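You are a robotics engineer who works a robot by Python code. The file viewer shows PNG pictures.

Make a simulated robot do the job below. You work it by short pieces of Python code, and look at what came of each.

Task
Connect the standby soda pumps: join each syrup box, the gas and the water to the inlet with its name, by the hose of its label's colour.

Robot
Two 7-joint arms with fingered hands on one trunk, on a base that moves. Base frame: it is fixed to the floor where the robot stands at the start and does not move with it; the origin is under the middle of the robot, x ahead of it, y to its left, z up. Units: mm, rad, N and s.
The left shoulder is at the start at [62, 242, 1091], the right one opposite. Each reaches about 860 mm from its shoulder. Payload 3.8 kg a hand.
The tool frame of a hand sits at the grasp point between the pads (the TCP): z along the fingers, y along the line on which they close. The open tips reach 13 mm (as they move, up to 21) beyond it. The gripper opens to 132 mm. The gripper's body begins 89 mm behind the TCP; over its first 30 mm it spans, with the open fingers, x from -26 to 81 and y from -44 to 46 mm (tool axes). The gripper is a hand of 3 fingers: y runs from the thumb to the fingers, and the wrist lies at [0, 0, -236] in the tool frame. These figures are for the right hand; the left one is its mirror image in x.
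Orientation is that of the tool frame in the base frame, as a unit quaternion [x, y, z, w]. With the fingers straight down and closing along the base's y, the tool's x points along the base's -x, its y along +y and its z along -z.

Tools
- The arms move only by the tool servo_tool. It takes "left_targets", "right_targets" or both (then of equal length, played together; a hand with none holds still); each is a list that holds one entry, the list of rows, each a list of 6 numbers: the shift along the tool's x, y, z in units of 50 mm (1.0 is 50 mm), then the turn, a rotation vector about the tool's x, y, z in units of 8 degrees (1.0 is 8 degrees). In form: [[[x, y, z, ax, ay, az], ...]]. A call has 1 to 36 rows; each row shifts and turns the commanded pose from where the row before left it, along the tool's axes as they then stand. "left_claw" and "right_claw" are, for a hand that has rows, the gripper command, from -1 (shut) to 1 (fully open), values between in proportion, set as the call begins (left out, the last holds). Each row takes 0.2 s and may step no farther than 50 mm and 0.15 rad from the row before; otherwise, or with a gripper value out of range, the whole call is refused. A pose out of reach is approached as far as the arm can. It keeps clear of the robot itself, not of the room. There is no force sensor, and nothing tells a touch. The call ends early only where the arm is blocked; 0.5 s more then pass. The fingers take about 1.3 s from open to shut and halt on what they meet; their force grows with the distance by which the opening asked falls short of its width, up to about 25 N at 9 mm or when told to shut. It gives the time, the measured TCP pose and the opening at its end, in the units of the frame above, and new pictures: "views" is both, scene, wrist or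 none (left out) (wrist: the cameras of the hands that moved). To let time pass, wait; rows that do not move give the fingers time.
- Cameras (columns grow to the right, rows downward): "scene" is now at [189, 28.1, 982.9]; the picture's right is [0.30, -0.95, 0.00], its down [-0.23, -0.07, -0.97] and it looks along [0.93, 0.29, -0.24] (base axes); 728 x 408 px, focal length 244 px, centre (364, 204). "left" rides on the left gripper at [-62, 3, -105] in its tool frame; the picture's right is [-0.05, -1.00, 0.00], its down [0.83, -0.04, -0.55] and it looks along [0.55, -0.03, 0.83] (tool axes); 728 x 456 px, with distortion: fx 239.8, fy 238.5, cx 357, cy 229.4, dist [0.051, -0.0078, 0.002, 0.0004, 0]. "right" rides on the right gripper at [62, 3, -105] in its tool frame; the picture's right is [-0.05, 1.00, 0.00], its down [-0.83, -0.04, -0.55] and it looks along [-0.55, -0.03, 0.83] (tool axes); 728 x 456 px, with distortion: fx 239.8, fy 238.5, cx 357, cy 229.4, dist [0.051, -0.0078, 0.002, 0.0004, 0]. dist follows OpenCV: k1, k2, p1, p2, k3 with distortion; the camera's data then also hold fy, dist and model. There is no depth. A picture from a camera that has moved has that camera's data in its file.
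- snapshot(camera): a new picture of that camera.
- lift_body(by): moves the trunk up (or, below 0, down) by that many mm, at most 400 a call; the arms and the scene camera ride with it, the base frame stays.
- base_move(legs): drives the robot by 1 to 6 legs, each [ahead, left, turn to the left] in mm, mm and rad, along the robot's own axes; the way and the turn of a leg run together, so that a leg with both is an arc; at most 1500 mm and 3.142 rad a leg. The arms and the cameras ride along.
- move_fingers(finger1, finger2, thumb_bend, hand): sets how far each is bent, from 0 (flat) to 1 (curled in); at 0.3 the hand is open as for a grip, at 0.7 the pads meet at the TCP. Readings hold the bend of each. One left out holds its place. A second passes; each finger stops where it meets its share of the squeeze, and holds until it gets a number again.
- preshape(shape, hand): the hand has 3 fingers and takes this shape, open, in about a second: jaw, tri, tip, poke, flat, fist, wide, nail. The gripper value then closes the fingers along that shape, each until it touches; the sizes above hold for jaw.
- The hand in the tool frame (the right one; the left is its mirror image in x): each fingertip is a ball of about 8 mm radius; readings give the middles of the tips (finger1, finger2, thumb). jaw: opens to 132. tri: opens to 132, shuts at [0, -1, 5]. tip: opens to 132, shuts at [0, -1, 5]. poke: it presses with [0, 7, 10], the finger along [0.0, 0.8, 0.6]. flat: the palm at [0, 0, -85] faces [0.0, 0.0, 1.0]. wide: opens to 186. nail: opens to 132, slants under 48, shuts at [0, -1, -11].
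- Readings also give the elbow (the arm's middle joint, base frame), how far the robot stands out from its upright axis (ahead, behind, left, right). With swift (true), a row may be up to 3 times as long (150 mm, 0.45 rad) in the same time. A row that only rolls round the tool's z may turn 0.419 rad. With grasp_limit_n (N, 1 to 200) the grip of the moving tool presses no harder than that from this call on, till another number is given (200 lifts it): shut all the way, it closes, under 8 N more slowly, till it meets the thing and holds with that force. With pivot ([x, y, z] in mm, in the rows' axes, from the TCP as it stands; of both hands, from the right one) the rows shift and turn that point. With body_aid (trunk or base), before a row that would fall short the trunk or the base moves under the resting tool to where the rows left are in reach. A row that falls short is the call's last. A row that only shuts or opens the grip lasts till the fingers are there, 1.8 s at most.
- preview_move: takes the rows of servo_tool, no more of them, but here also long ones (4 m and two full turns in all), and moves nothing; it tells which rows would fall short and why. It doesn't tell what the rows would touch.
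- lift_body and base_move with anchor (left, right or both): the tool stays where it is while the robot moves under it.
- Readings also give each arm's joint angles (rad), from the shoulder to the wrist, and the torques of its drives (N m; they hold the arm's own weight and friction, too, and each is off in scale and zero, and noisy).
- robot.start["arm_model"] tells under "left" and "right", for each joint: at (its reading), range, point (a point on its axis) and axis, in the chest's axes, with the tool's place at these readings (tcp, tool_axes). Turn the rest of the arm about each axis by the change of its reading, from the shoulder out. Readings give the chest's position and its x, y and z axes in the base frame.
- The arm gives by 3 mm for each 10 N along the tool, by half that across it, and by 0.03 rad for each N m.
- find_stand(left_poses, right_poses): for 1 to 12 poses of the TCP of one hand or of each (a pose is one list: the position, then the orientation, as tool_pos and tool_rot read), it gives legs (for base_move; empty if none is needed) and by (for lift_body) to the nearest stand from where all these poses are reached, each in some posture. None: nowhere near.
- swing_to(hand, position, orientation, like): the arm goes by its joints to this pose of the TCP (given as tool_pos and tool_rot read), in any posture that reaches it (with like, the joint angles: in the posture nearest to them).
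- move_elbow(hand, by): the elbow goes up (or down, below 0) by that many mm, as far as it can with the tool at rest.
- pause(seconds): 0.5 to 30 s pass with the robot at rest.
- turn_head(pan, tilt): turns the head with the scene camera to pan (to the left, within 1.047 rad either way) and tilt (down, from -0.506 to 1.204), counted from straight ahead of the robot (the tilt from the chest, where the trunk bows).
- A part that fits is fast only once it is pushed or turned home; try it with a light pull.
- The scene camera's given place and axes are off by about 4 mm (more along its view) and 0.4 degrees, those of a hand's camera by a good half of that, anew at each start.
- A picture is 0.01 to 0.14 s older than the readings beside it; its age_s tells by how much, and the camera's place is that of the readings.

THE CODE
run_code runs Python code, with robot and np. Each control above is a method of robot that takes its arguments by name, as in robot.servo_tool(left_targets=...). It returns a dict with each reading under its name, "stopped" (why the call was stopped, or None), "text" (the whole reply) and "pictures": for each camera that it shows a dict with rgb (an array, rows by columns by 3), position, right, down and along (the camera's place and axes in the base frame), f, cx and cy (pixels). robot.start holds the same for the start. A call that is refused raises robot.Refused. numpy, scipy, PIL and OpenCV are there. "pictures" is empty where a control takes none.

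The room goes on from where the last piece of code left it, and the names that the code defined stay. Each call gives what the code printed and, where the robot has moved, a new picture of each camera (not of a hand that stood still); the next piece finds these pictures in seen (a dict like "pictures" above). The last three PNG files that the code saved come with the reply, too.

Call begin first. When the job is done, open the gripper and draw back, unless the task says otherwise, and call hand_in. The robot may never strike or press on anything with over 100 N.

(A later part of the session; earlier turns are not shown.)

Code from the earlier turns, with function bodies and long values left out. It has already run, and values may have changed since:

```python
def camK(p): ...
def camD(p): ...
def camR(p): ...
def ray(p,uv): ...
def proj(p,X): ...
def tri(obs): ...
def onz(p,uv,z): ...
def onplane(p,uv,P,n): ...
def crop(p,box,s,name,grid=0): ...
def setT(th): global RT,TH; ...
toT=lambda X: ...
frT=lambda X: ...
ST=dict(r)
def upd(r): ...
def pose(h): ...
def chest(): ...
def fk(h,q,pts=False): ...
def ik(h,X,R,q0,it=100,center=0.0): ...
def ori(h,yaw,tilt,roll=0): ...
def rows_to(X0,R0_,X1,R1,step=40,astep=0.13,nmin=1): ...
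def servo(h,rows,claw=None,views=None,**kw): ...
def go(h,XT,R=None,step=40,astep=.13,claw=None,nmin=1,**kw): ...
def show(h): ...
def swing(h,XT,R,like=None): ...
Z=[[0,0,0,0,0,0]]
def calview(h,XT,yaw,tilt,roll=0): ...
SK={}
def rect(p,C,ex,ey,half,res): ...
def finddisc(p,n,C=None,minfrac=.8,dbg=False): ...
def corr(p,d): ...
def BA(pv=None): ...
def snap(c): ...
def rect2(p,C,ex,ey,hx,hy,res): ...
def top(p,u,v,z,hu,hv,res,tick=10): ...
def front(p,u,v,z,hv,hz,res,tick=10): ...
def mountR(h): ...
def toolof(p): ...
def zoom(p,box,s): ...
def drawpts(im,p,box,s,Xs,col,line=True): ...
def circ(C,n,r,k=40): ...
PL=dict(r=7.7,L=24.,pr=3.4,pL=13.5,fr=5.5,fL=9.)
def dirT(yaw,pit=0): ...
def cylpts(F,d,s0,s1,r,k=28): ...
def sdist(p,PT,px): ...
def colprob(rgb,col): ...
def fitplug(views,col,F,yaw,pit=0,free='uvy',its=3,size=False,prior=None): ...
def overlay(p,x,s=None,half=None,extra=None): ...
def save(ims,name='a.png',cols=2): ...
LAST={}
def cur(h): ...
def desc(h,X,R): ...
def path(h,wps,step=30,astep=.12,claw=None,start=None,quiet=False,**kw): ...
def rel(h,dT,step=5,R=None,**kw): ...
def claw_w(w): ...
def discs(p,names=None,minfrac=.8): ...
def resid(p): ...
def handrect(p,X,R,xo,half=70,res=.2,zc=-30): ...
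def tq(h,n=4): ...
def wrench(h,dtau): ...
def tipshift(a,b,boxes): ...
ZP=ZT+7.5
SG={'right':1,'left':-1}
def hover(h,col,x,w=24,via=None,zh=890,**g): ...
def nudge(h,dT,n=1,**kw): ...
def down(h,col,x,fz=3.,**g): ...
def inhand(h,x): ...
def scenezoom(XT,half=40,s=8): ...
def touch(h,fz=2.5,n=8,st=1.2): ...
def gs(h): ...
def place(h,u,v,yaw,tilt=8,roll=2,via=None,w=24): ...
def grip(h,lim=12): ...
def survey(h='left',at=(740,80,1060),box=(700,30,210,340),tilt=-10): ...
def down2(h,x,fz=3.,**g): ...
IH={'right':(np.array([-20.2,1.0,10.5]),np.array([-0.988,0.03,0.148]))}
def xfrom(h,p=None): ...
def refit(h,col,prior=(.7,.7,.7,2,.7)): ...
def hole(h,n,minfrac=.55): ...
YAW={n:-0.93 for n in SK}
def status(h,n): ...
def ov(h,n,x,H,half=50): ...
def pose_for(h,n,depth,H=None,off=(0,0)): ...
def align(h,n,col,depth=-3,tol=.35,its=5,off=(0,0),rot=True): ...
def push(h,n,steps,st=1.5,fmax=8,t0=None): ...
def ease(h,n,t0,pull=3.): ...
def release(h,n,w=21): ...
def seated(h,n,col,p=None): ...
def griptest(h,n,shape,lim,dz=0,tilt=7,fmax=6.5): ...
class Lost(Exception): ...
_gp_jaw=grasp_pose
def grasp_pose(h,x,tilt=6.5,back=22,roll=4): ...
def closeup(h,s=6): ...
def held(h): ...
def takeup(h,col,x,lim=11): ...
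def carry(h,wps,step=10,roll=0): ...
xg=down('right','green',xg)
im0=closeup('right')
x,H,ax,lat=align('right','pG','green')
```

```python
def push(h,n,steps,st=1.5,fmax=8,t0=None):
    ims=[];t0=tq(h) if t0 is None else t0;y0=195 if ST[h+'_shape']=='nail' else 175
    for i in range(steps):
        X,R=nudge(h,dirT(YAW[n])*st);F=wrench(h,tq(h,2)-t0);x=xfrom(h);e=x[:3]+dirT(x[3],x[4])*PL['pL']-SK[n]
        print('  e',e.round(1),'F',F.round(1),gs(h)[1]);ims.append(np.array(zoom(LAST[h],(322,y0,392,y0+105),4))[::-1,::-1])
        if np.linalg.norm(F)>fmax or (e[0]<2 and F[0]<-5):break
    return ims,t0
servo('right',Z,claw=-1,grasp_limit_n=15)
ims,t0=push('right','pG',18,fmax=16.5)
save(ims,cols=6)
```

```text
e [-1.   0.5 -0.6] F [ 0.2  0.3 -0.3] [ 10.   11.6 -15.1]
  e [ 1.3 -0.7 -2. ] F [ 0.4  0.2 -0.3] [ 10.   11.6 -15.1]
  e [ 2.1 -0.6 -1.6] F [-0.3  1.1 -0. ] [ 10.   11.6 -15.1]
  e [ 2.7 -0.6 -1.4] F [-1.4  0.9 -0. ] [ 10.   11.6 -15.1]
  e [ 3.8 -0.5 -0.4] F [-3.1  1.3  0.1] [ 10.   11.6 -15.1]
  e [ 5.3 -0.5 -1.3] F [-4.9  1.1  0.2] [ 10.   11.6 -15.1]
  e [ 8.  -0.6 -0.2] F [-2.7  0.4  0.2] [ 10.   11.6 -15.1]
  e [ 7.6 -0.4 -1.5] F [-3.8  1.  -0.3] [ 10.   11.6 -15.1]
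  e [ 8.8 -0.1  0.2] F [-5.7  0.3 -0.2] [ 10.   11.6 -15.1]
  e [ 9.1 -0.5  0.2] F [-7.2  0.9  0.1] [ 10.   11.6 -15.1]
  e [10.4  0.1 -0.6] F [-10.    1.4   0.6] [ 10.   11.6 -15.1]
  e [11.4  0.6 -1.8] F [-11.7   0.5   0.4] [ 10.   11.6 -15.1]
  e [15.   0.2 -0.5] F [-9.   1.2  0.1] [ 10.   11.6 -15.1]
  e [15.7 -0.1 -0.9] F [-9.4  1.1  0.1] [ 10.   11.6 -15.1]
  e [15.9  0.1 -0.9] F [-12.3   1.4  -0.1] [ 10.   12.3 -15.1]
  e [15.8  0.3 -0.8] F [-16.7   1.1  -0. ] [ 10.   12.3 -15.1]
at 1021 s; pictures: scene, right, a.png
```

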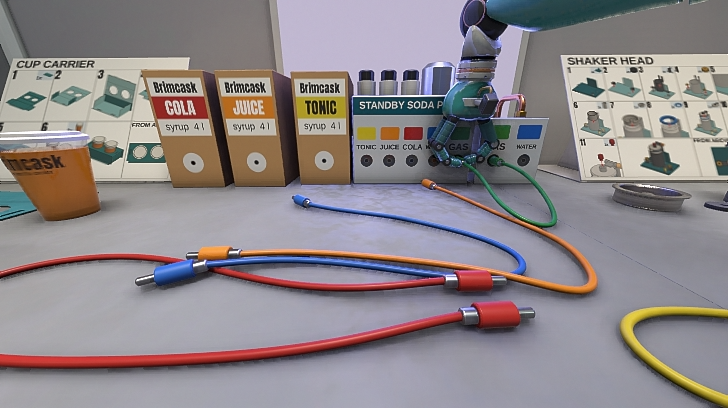

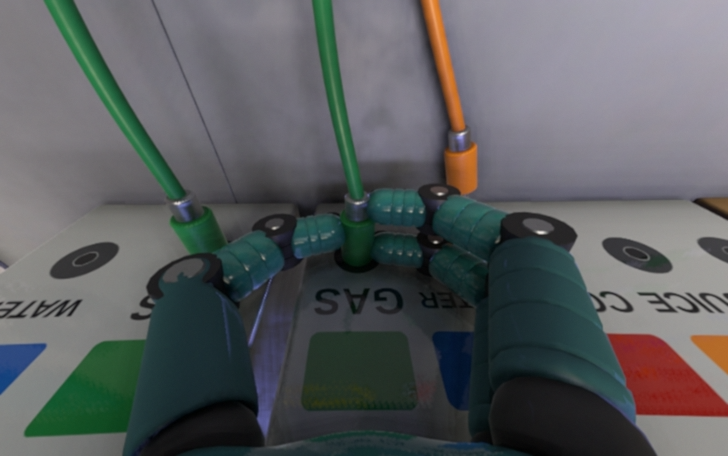

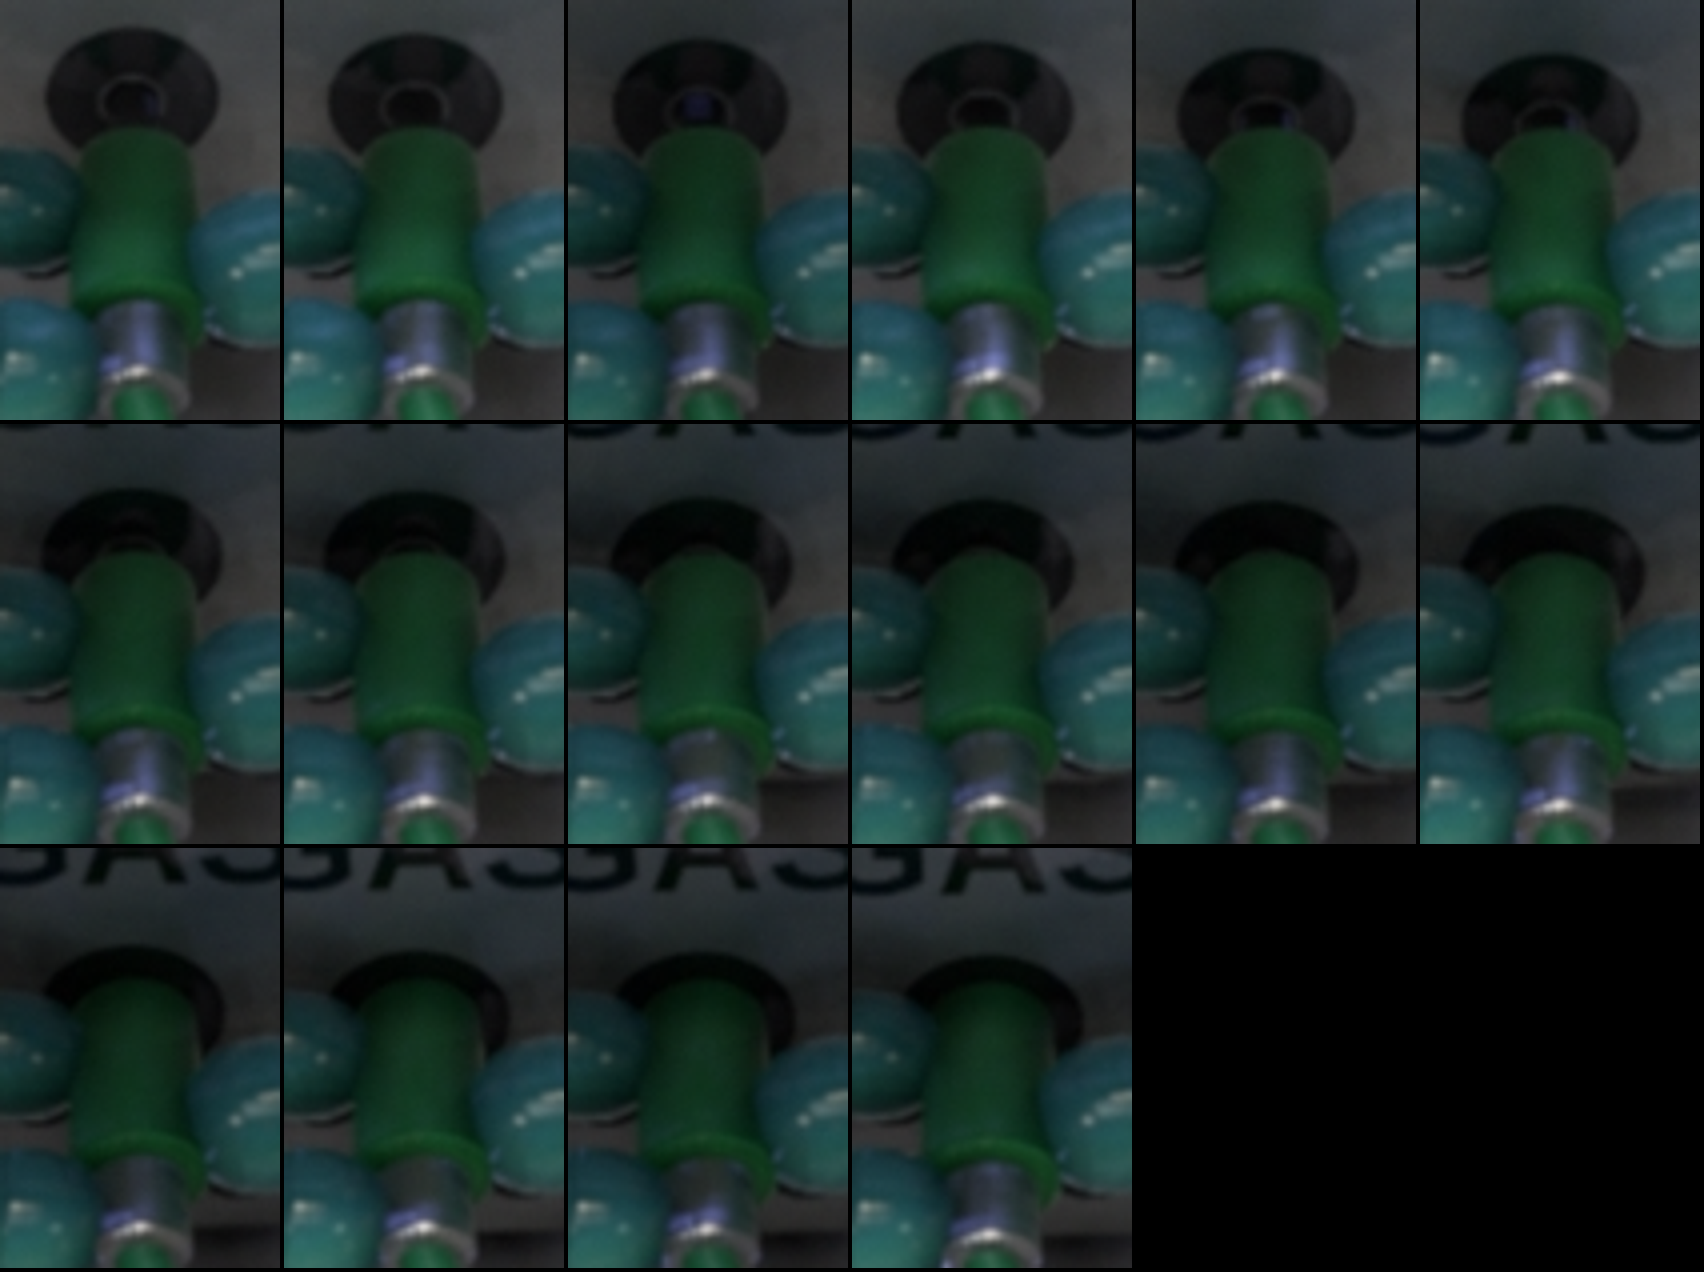

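```python
def ease(h,n,t0,pull=3.):
    a=dirT(YAW[n])
    for i in range(9):
        F=wrench(h,tq(h,3)-t0);e=xfrom(h)[:3]+a*PL['pL']-SK[n];print('  e',e.round(1),'F',F.round(1))
        if F[0]>pull-.7 or e[0]<13:break
        nudge(h,-a*float(np.clip((pull-F[0])/3.5,.7,2.5)))
    nudge(h,a*1.2)
ease('right','pG',t0)
im1=closeup('right')
release('right','pG')
save([im1,seated('right','pG','green'),scenezoom(SK['pG'],30,10)],cols=3)
```

```text
e [15.8  0.2 -0.8] F [-16.9   1.2   0.1]
  e [15.4  0.2 -0.6] F [-11.1   1.   -1.3]
  e [15.   0.  -0.7] F [-6.1  2.5 -0.3]
  e [14.8  0.  -0.6] F [-1.3  2.  -0.6]
  e [13.8 -0.1  0.4] F [ 1.6  3.5 -0.7]
  e [13.8 -0.3  0.5] F [ 2.   3.8 -0.7]
  e [15.3 -1.5 -1.2] F [ 4.2  4.3 -1. ]
('w 21.6', array([ 18.6,  18.6, -20.4]), array([-11.3, -10.6, -12.2]), [0.69, 0.69, 0.53])
pG disc True front face - socket [ 1.1 -0.6  0. ]
at 1045 s; pictures: scene, right, a.png
```

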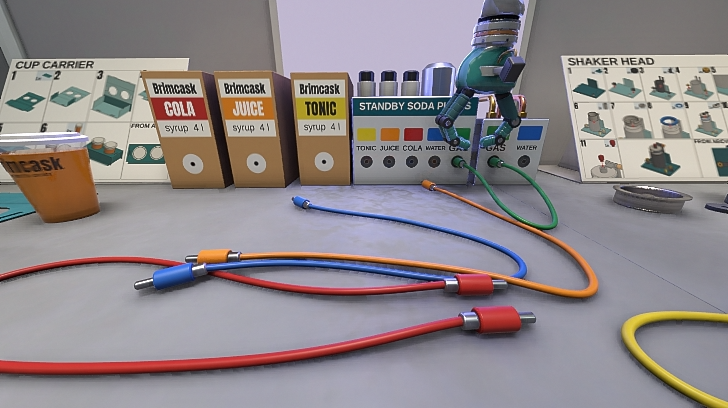

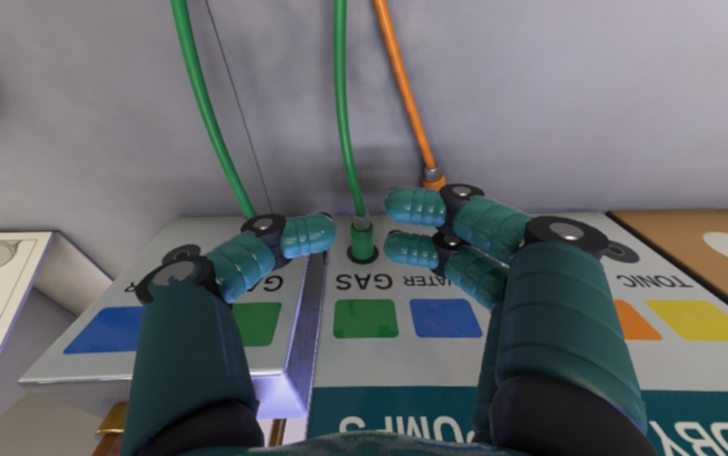

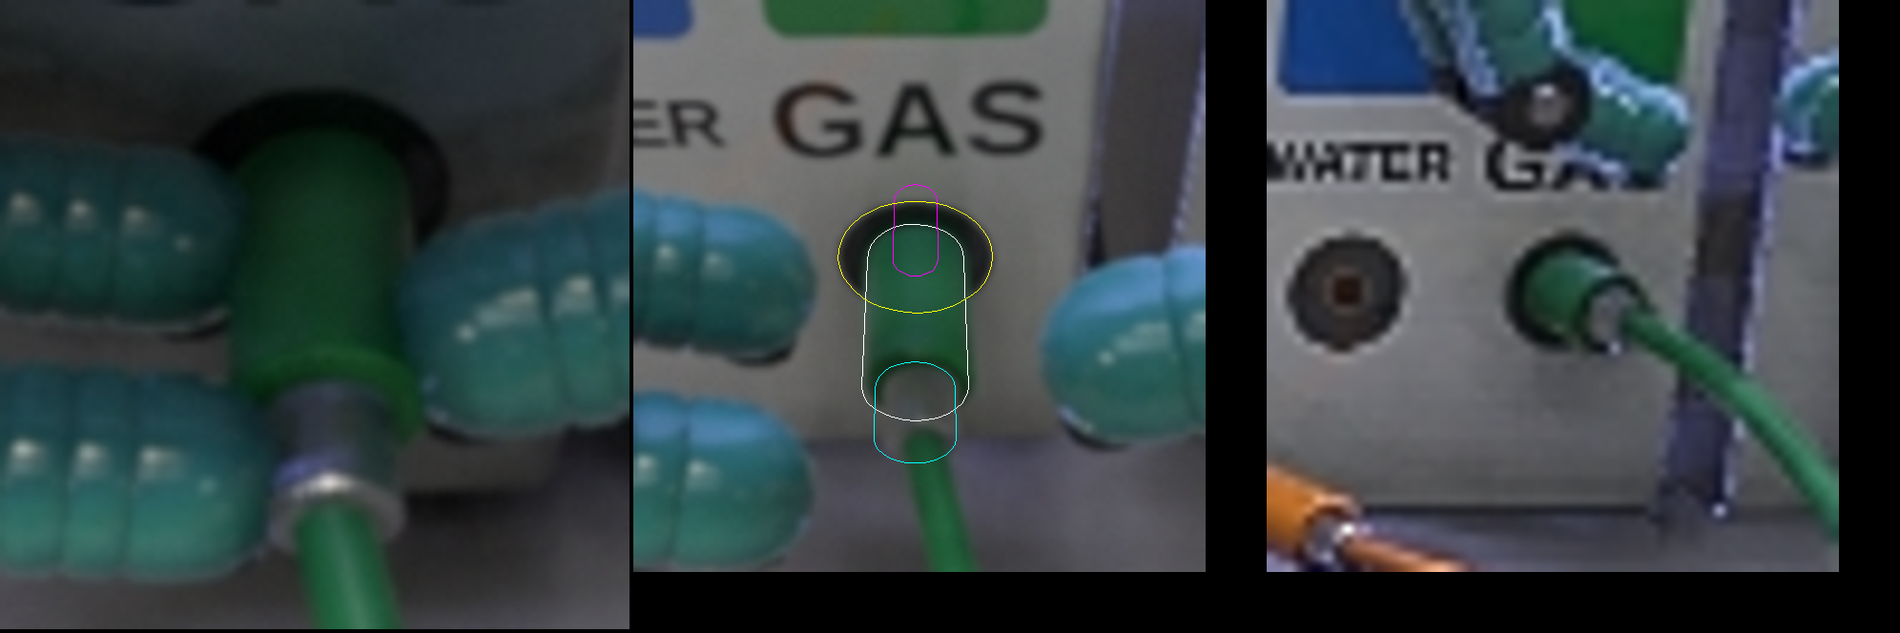

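```python
path('right',[([825,-140,940],ori('right',10,4))],quiet=True)
upd(robot.preshape(shape='jaw',hand='right'));servo('right',Z*3,claw=claw_w(6))
path('right',[([800,-110,950],ori('right',50,-5)),([848,-166,930],ori('right',90,-20))],quiet=True)
p=LAST['right'];xo=fitplug([p],'orange',[893,-123,ZP],15);print(xo,desc('right',*toolof(p)))
save([top(p,850,-150,ZP,70,90,.22,10)])
```

```text
[ 896.014 -125.528  848.9      8.66     0.       7.5     26.   ] right T [ 849.1 -166.2  930.8] yaw 89.8 tilt -20.1 roll -0.1 w 6.8
at 1054 s; pictures: scene, right, a.png
```

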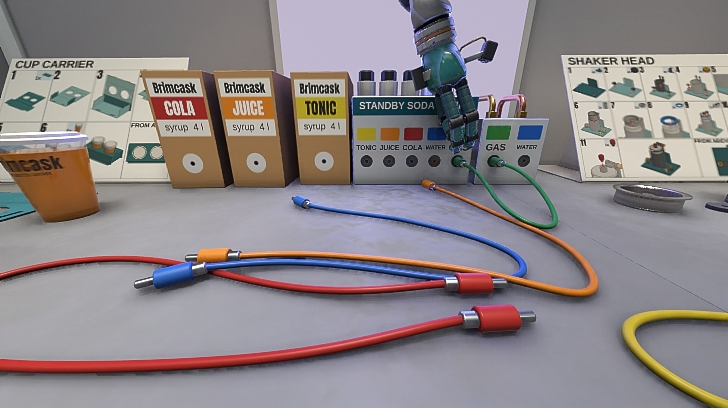

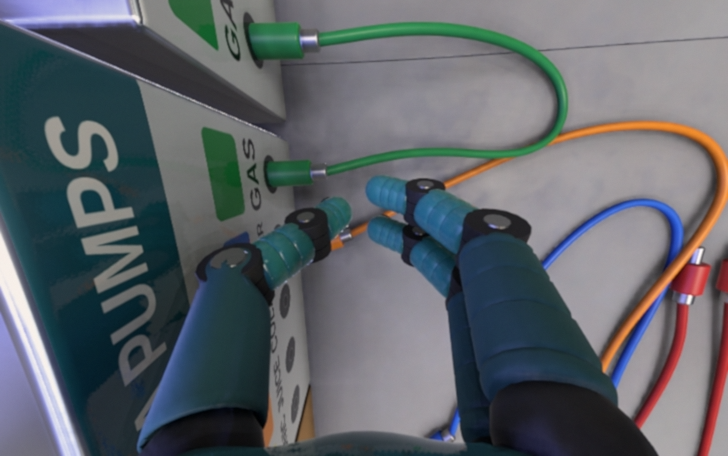

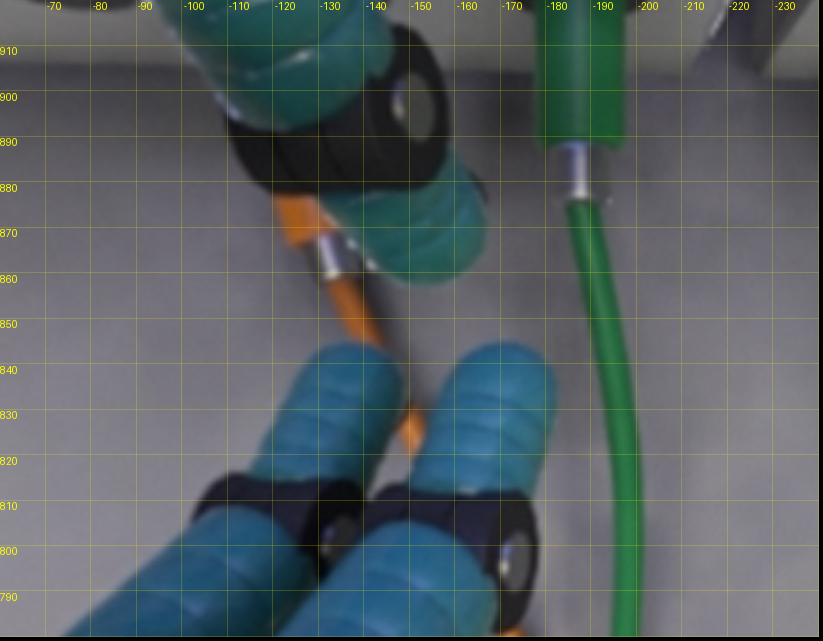

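```python
R=ori('right',90,-20)
path('right',[([851,-148,905],R,8),([851,-156,882],R,5),([851,-164,868],R,4),([851,-164,862.5],R,3)])
Xc,F=touch('right',fz=1.5,n=5,st=1.3);print(Xc,F);nudge('right',[0,0,1.2])
nudge('right',[-6,35,0],7);im1=top(LAST['right'],850,-110,ZP,70,90,.25,10)
nudge('right',[-6,35,0],7)
nudge('right',[0,-5,40],5)
path('right',[([800,-70,940],ori('right',20,6))],claw=claw_w(24),quiet=True)
save([im1,top(LAST['right'],830,-90,ZP,90,110,.3,20)])
```

```text
right T [ 851.3 -162.1  862.5] yaw 90.4 tilt -20.1 roll 0.1 w 6.6 err [ 0.3  1.9 -0. ] q [1.937, 0.653, -1.433, 1.077, 1.429, -1.721, -2.318]
[ 851.458 -163.033  859.806] [ 1.939 -0.01   2.462]
at 1079 s; pictures: scene, right, a.png
```

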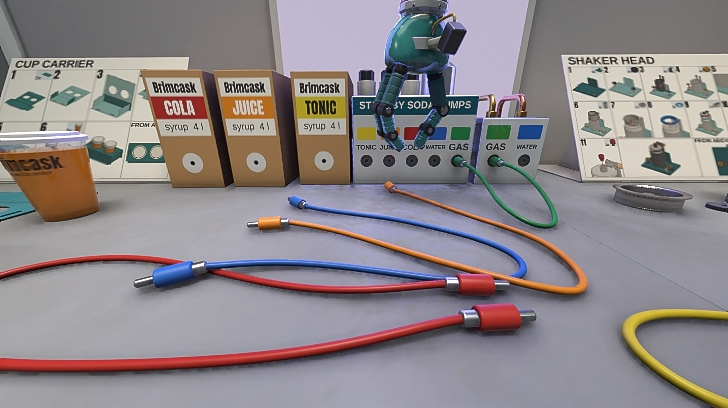

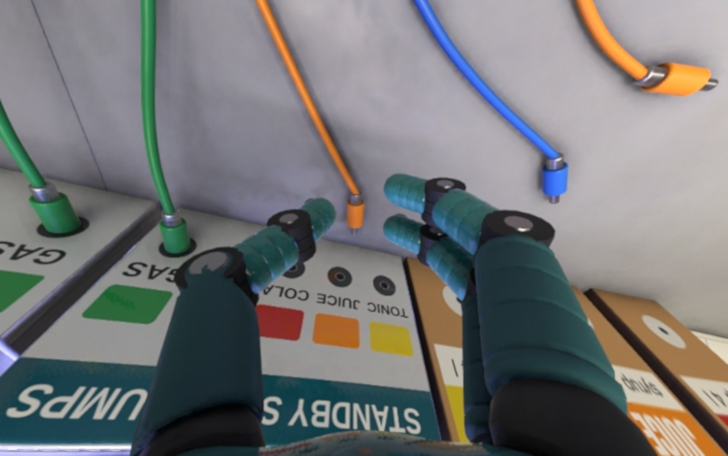

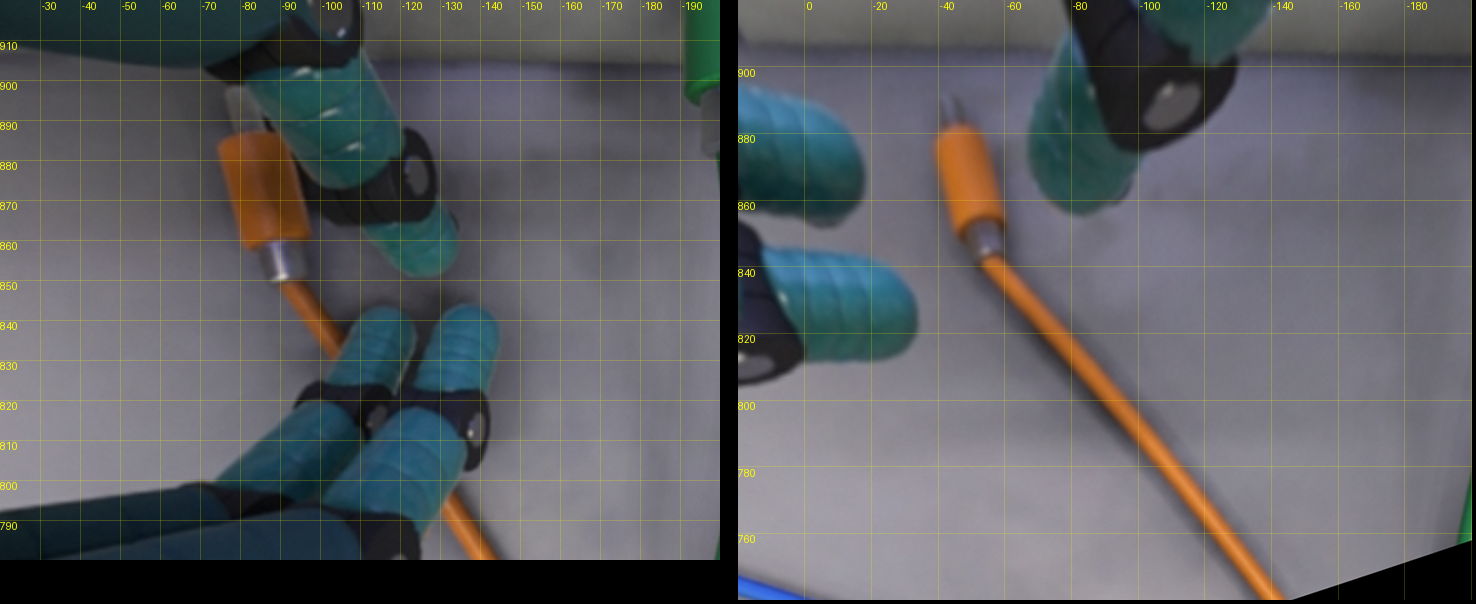

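```python
xo=fitplug([LAST['right']],'orange',[879,-45,ZP],17);print(xo)
upd(robot.preshape(shape='nail',hand='right'));servo('right',Z*2,claw=claw_w(23))
xo=hover('right','orange',xo,w=23,zh=875)
xo=down('right','orange',xo)
x=takeup('right','orange',xo);im0=overlay(LAST['right'],x)
ims=carry('right',[([852,-53,882],1,6.5,0)],step=6)
refit('right','orange',prior=(.4,.4,.3,1,.4));x,H,ax,lat=align('right','pJ','orange')
save([im0,ov('right','pJ',x,H)],cols=3)
```

```text
[876.267 -46.208 848.9    14.352   0.      7.5    26.   ]
right T [857.5 -52.7 873.1] yaw 14.1 tilt 6.3 roll 3.7 w 22.1 err [ 1.5 -2.1 -1.9] q [1.859, 0.66, -1.208, 1.166, 1.501, -1.482, -0.916]
plug [874.5 -47.3 848.9  14.    0. ]
plug [874.6 -48.7 848.9  14.6   0. ]
  z 841.6 [-0.   0.2 -0.1]
  z 838.7 [-0.1 -0.2 -0. ]
  z 839.1 [0.1 0.4 0.3]
  z 839.2 [ 0.1 -0.7  3.4]
right T [854.5 -51.6 839.2] yaw 13.5 tilt 6.4 roll 4.1 w 23.4 target [854.3 -52.9 838.1]
grip ('w 9.3', array([ 10.3,  11.4, -15.6]), array([-10.7, -11. , -12.8]), [0.73, 0.73, 0.56]) -> ('w 9.4', array([ 10.3,  11.4, -15.6]), array([-10.7, -11. , -12.8]), [0.73, 0.73, 0.56])
in hand [-19.8  -2.  -10. ] [-0.99  -0.091  0.112]
right T [850.2 -53.1 883.7] yaw 1.0 tilt 6.7 roll 0.0 w 9.4 [ 10.3  11.4 -15.6]
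in hand [-20.1  -2.  -10.1] [-0.99  -0.082  0.113]
pJ depth -26.2  dv -3.0 dz 4.2  yaw -2.7 pitch 0.1  hole-SK [-0.  -0.2  0.7]
in hand [-20.   -1.8 -10. ] [-0.991 -0.072  0.117]
pJ depth -5.8  dv 0.6 dz -0.7  yaw 0.2 pitch -0.3  hole-SK [-0.  -0.5  0. ]
pJ depth -1.5  dv -1.4 dz -0.9  yaw 0.1 pitch -0.3  hole-SK [-0.   1.3  1.3]
pJ depth -3.1  dv -0.5 dz -0.6  yaw 0.1 pitch -0.2  hole-SK [-0.   0.6  0.6]
pJ depth -3.1  dv 0.6 dz 0.4  yaw 0.1 pitch -0.3  hole-SK [-0.  -0.3  0.1]
pJ depth -2.7  dv -0.5 dz -0.1  yaw 0.1 pitch -0.3  hole-SK [0.  0.3 0.4]
pJ depth -2.9  dv 0.6 dz -0.0  yaw 0.1 pitch -0.2  hole-SK [0.  0.9 0.1]
at 1115 s; pictures: scene, right, a.png
```

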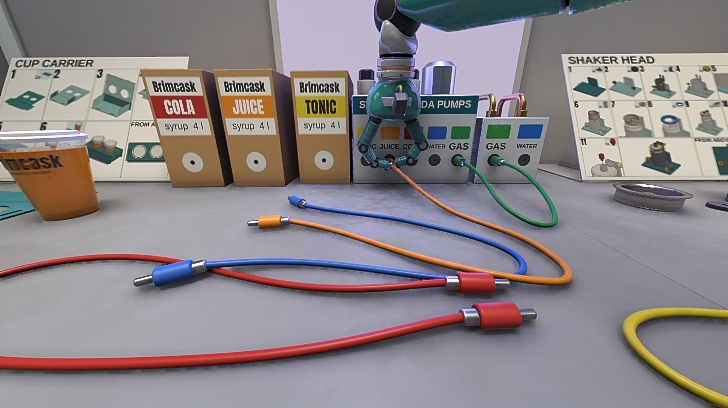

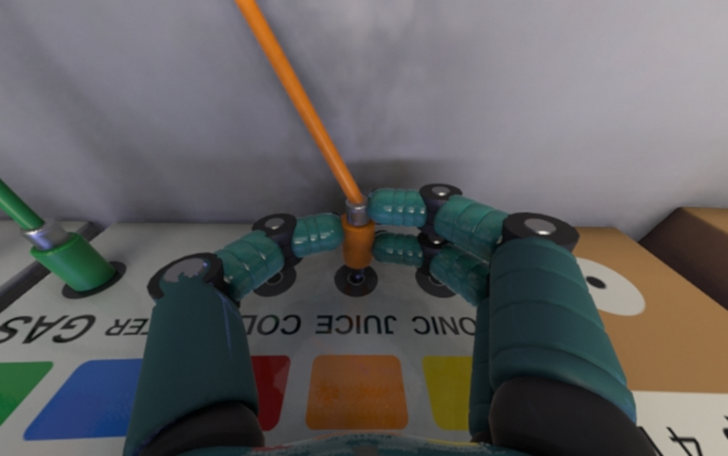

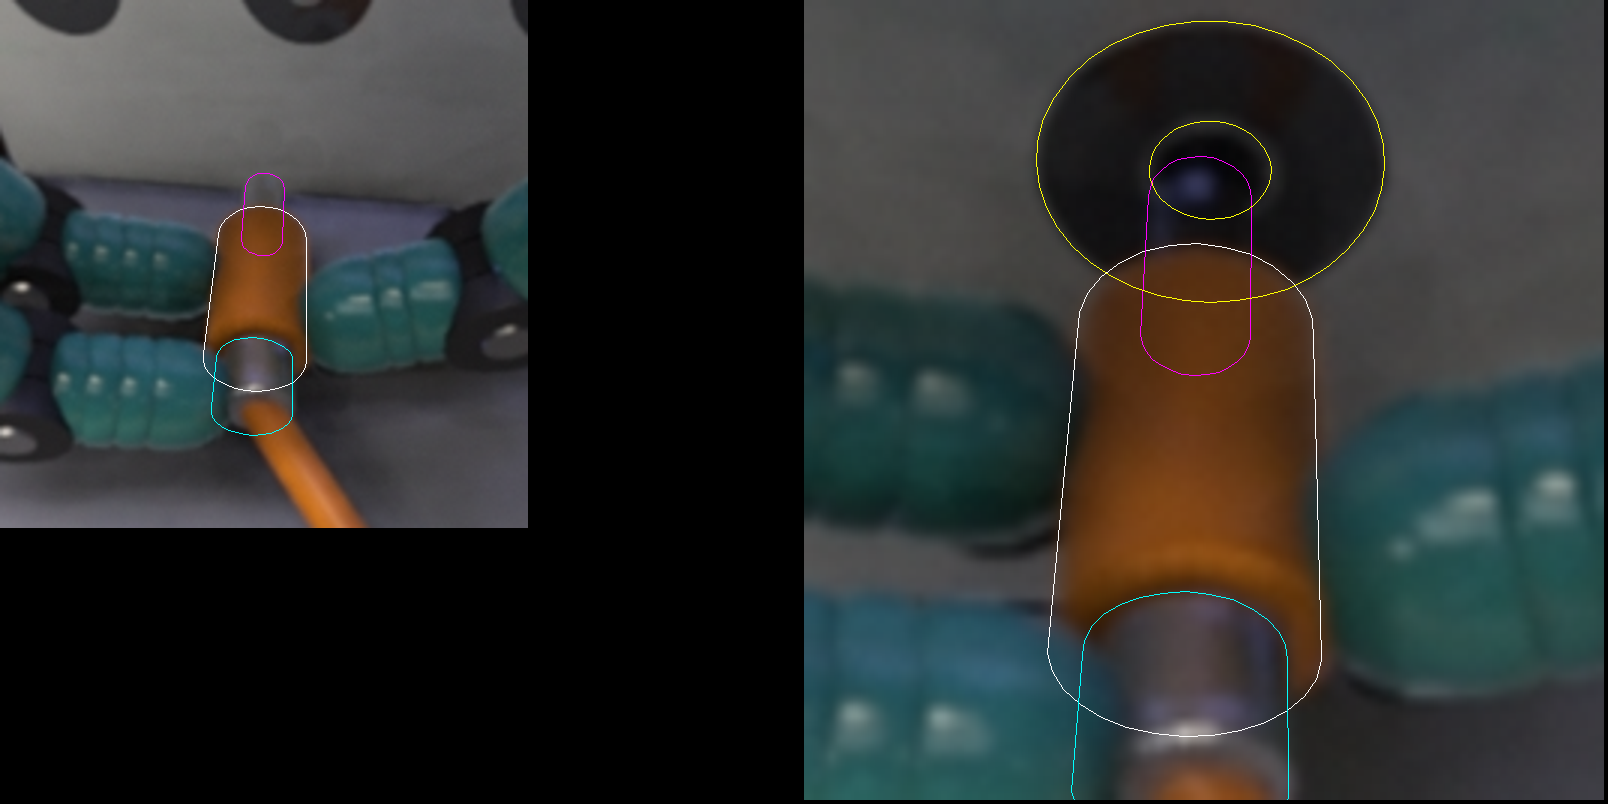

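```python
nudge('right',[0,-.4,.6]);status('right','pJ')
servo('right',Z,claw=-1,grasp_limit_n=15)
ims,t0=push('right','pJ',20,fmax=16.5)
save(ims,cols=6)
```

```text
pJ depth -3.2  dv -0.6 dz 0.1  yaw 0.0 pitch -0.2  hole-SK [-0.   0.7  0.2]
  e [-2.5  0.8  1.3] F [-0.1 -0.1  0.2] [ 10.3  11.8 -15.1]
  e [-1.1  0.   0.9] F [-0.9 -0.5  0.7] [ 10.3  11.8 -15.1]
  e [-1.   0.5  1.2] F [-2.7 -0.6  1.1] [ 10.3  11.8 -15.1]
  e [1.8 0.7 0.3] F [-1.9 -1.1  1. ] [ 10.3  11.8 -15.1]
  e [2.7 0.5 0.9] F [-4.7 -0.8  1.2] [ 10.3  11.8 -15.1]
  e [6.1 0.3 0. ] F [-2.9 -0.5  1.3] [ 10.3  11.8 -15.1]
  e [5.6 0.5 0.6] F [-5.5 -0.7  1.2] [ 10.3  11.8 -15.1]
  e [5.5 0.4 0.6] F [-6.9 -0.7  0.7] [ 10.3  11.8 -15.1]
  e [5.9 0.5 1.1] F [-8.3 -1.4  0.6] [ 10.3  11.8 -15.1]
  e [8.1 1.4 0.2] F [-10.4  -1.8   0.8] [ 10.3  11.8 -15.1]
  e [8.8 1.5 0.5] F [-12.1  -1.8   1.1] [ 10.3  11.8 -15.1]
  e [11.5  1.2  1.8] F [-8.6 -1.1  1.5] [ 10.3  11.8 -15.1]
  e [13.2 -0.5 -0.8] F [-9.3 -1.1  1.4] [ 10.3  11.8 -15.1]
  e [13.4 -0.5 -0.9] F [-11.2  -1.4   1.8] [ 10.3  11.8 -15.1]
  e [14.3  0.2  1.4] F [-13.6  -0.8   2. ] [ 10.3  11.8 -15.1]
  e [14.6  1.1  0.8] F [-14.9  -1.9   0.8] [ 10.3  11.8 -15.1]
  e [15.1  1.2  0.6] F [-18.9  -2.9   2.5] [ 10.3  11.1 -15.1]
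at 1152 s; pictures: scene, right, a.png
```

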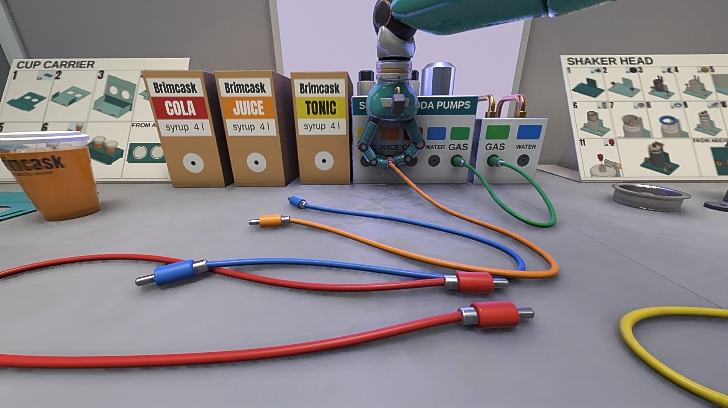

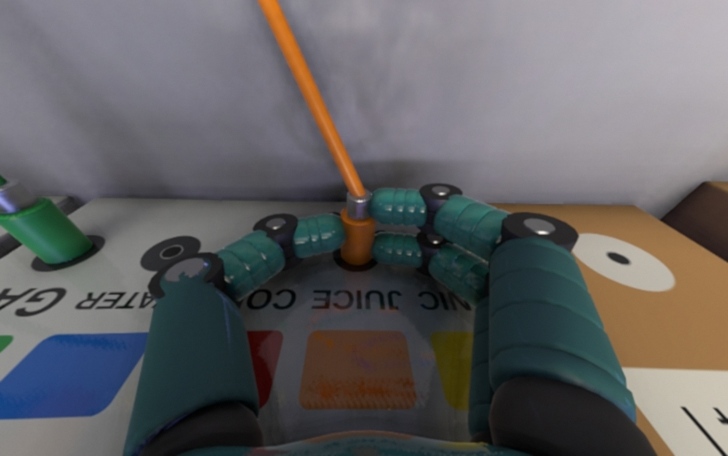

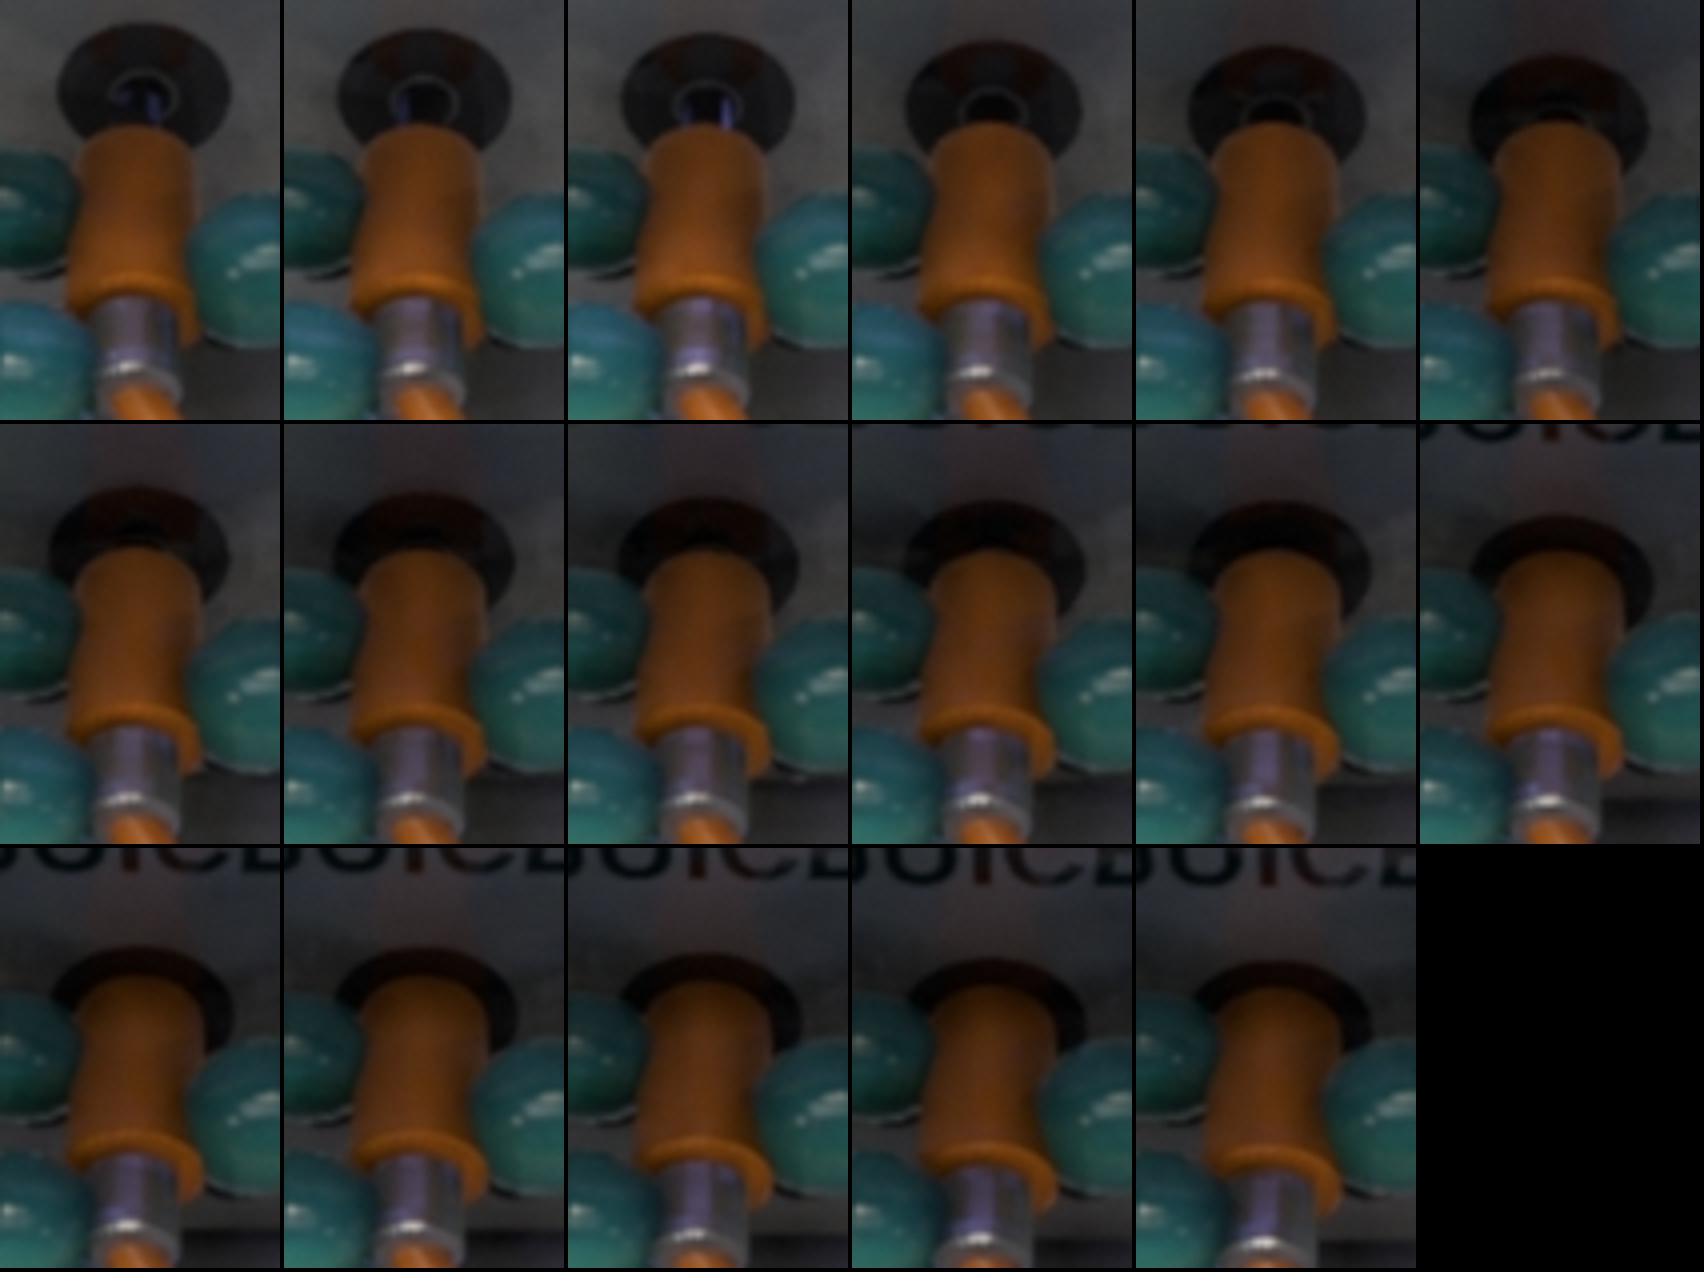

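```python
def ease(h,n,t0,pull=3.):
    a=dirT(YAW[n]);e0=None
    for i in range(9):
        F=wrench(h,tq(h,3)-t0);e=xfrom(h)[:3]+a*PL['pL']-SK[n];print('  e',e.round(1),'F',F.round(1))
        if e0 is None:e0=e[0]
        if F[0]>pull-.7 or e[0]<e0-3.5:break
        nudge(h,-a*float(np.clip((pull-F[0])/3.5,.7,2.5)))
    nudge(h,a*1.2)
ease('right','pJ',t0)
release('right','pJ')
im1=seated('right','pJ','orange')
path('right',[([780,-120,970],ori('right',0,6)),([680,-270,1010],ori('right',0,10))],quiet=True)
path('left',[([640,250,1090],ori('left',0,5))],quiet=True)
save([survey(at=(680,20,1080),box=(700,0,220,330))]);save([im1],'b.png')
```

```text
e [15.1  1.2  0.7] F [-19.   -3.1   2.6]
  e [14.8  1.   0.9] F [-11.9  -0.7   1.9]
  e [15.2  0.6  2. ] F [-7.  -0.8  1.6]
  e [15.   0.7  2. ] F [-2.3 -1.4  1.5]
  e [13.1  0.6  2.1] F [ 1.9 -2.2  2.1]
  e [13.1  0.5  2.2] F [ 3.  -0.8  2. ]
('w 22.2', array([ 18.9,  19.4, -21.2]), array([-10.7, -11. , -12.8]), [0.69, 0.69, 0.53])
pJ disc True front face - socket [3.9 0.1 0. ]
at 1181 s; pictures: scene, right, left, a.png, b.png
```

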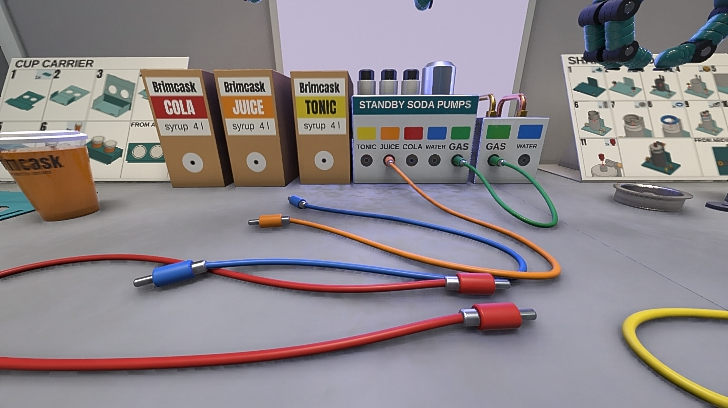

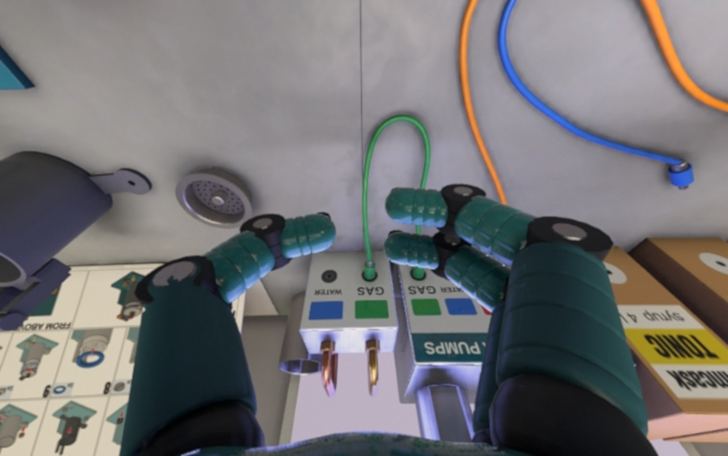

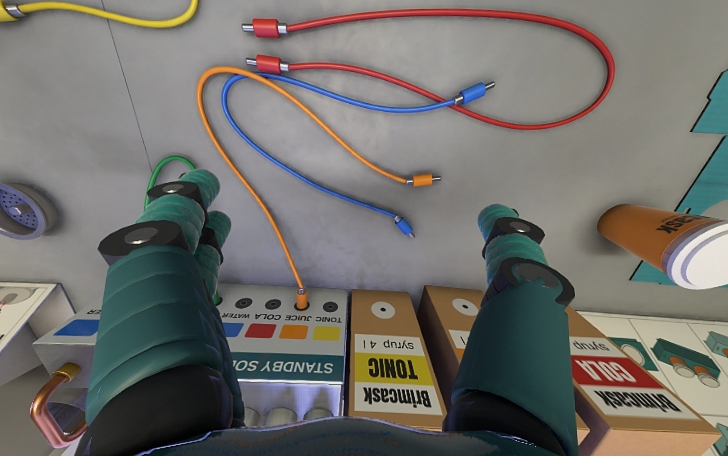

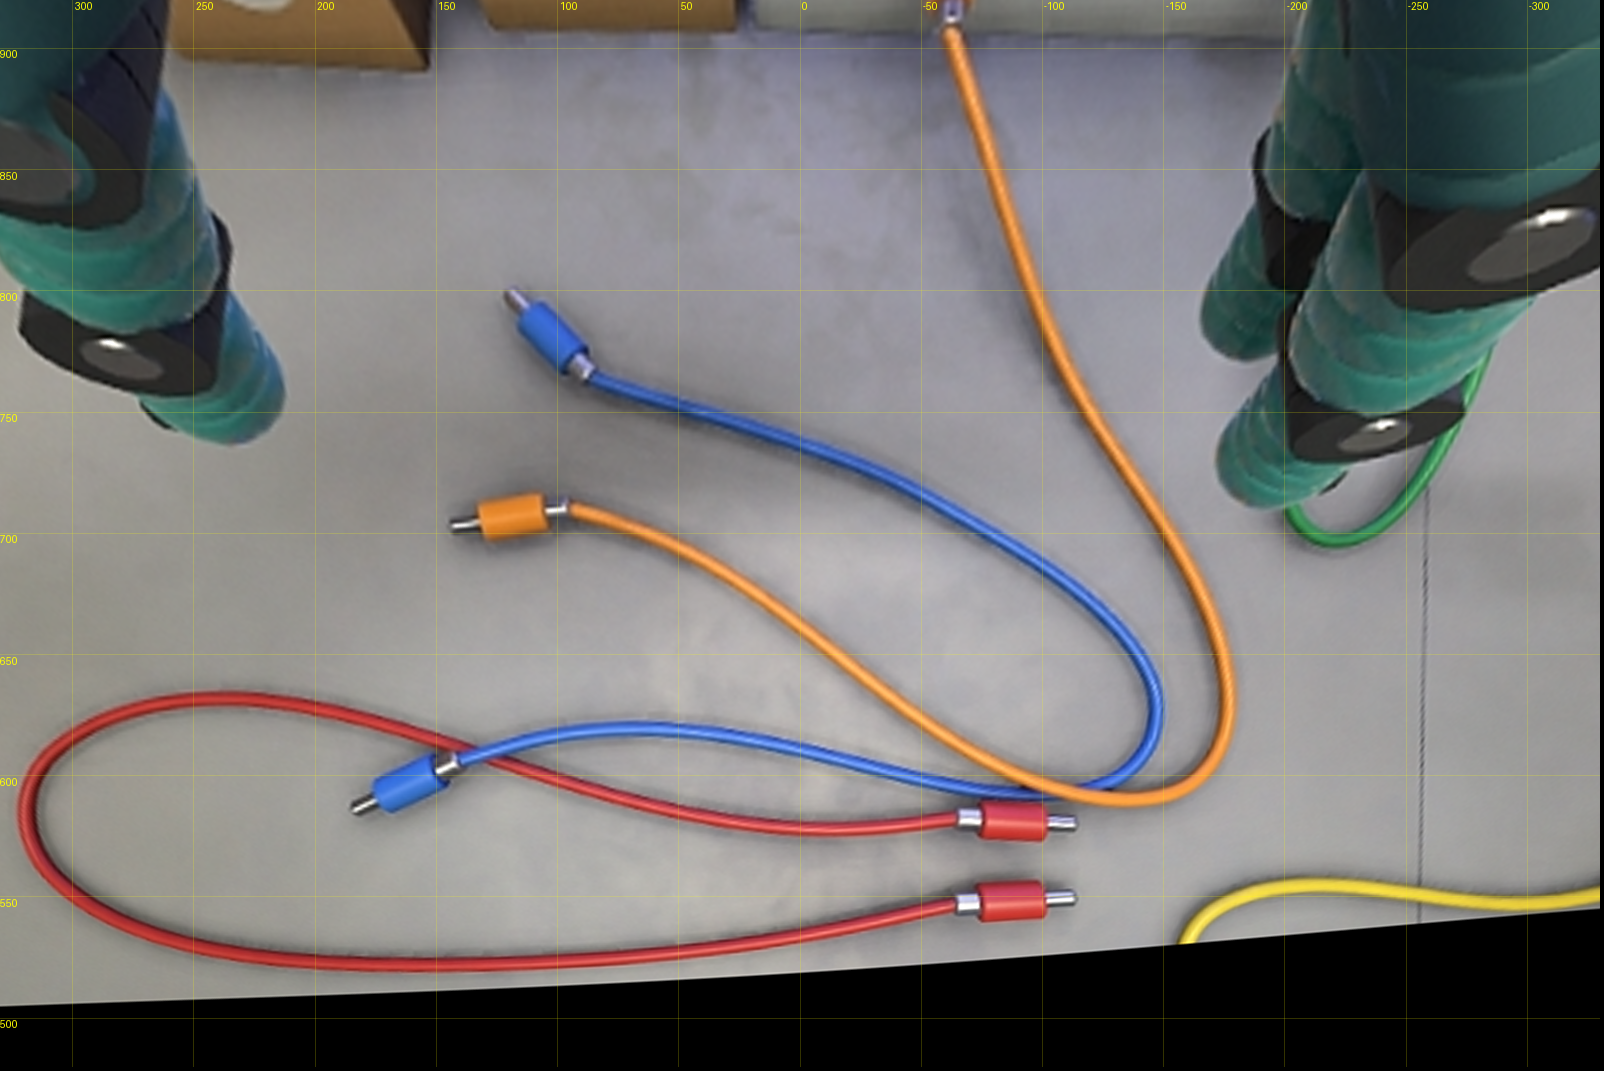

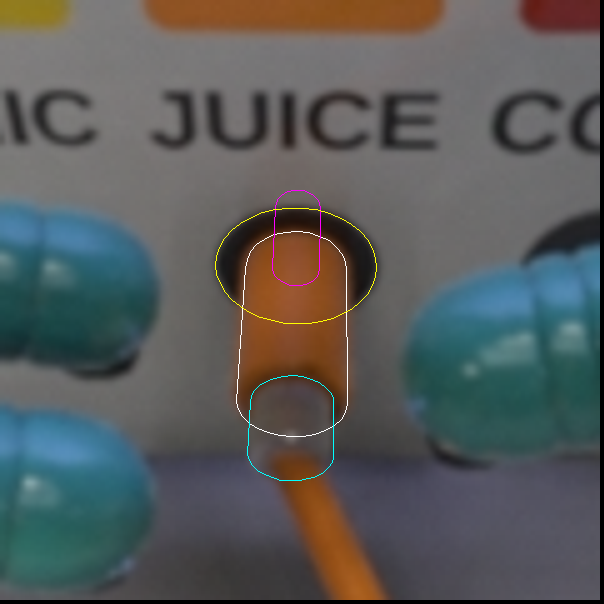

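```python
xo=fitplug([LAST['left']],'orange',[706,131,ZP],97);print(xo)
upd(robot.preshape(shape='nail',hand='left'));servo('left',Z*2,claw=claw_w(24))
xo=hover('left','orange',xo,w=24,zh=875,via=[([700,90,990],ori('left',60,6))])
xo=down('left','orange',xo)
x=takeup('left','orange',xo);im0=overlay(LAST['left'],x)
ims=carry('left',[([700,120,885],97,6.5,-4),([620,140,890],100,6.5,-4),([562,130,880],100,6.5,-4)],step=10)
save([im0]+ims,cols=4)
```

```text
[704.652 131.168 848.9    99.873   0.      7.5    26.   ]
left T [708.6 109.4 878.6] yaw 100.2 tilt 6.2 roll 4.2 w 25.3 err [-0.4 -1.5  3.6] q [2.18, 0.941, -1.714, 1.876, 1.712, -1.342, 1.522]
plug [703.  131.4 848.9  98.9   0. ]
plug [702.6 130.8 848.9  98.7   0. ]
  z 839.8 [-0.  -0.1  0.2]
  z 840.2 [ 0.1 -0.2 -0. ]
  z 838.2 [-1.2  0.   4.3]
left T [706.4 111.1 838.2] yaw 99.2 tilt 6.6 roll 3.7 w 24.8 target [706.6 110.5 838.1]
grip ('w 10.1', array([ 11.3,  12.1, -15.1]), array([-11.2, -11. , -13. ]), [0.73, 0.73, 0.56]) -> ('w 9.6', array([ 10.9,  12.1, -15.1]), array([-10.1, -11. , -13. ]), [0.73, 0.73, 0.56])
in hand [ 20.   -2.5 -10.8] [ 0.991 -0.076  0.112]
left T [698.9 119.4 883.2] yaw 98.1 tilt 6.5 roll 4.2 w 9.6 [ 10.9  12.1 -15.1]
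left T [620.5 141.4 891.1] yaw 100.0 tilt 6.2 roll 3.8 w 9.4 [ 10.9  12.1 -15.2]
left T [561.4 129.  878.9] yaw 100.5 tilt 6.8 roll 4.0 w 9.4 [ 10.9  12.1 -15.2]
at 1214 s; pictures: scene, left, a.png
```

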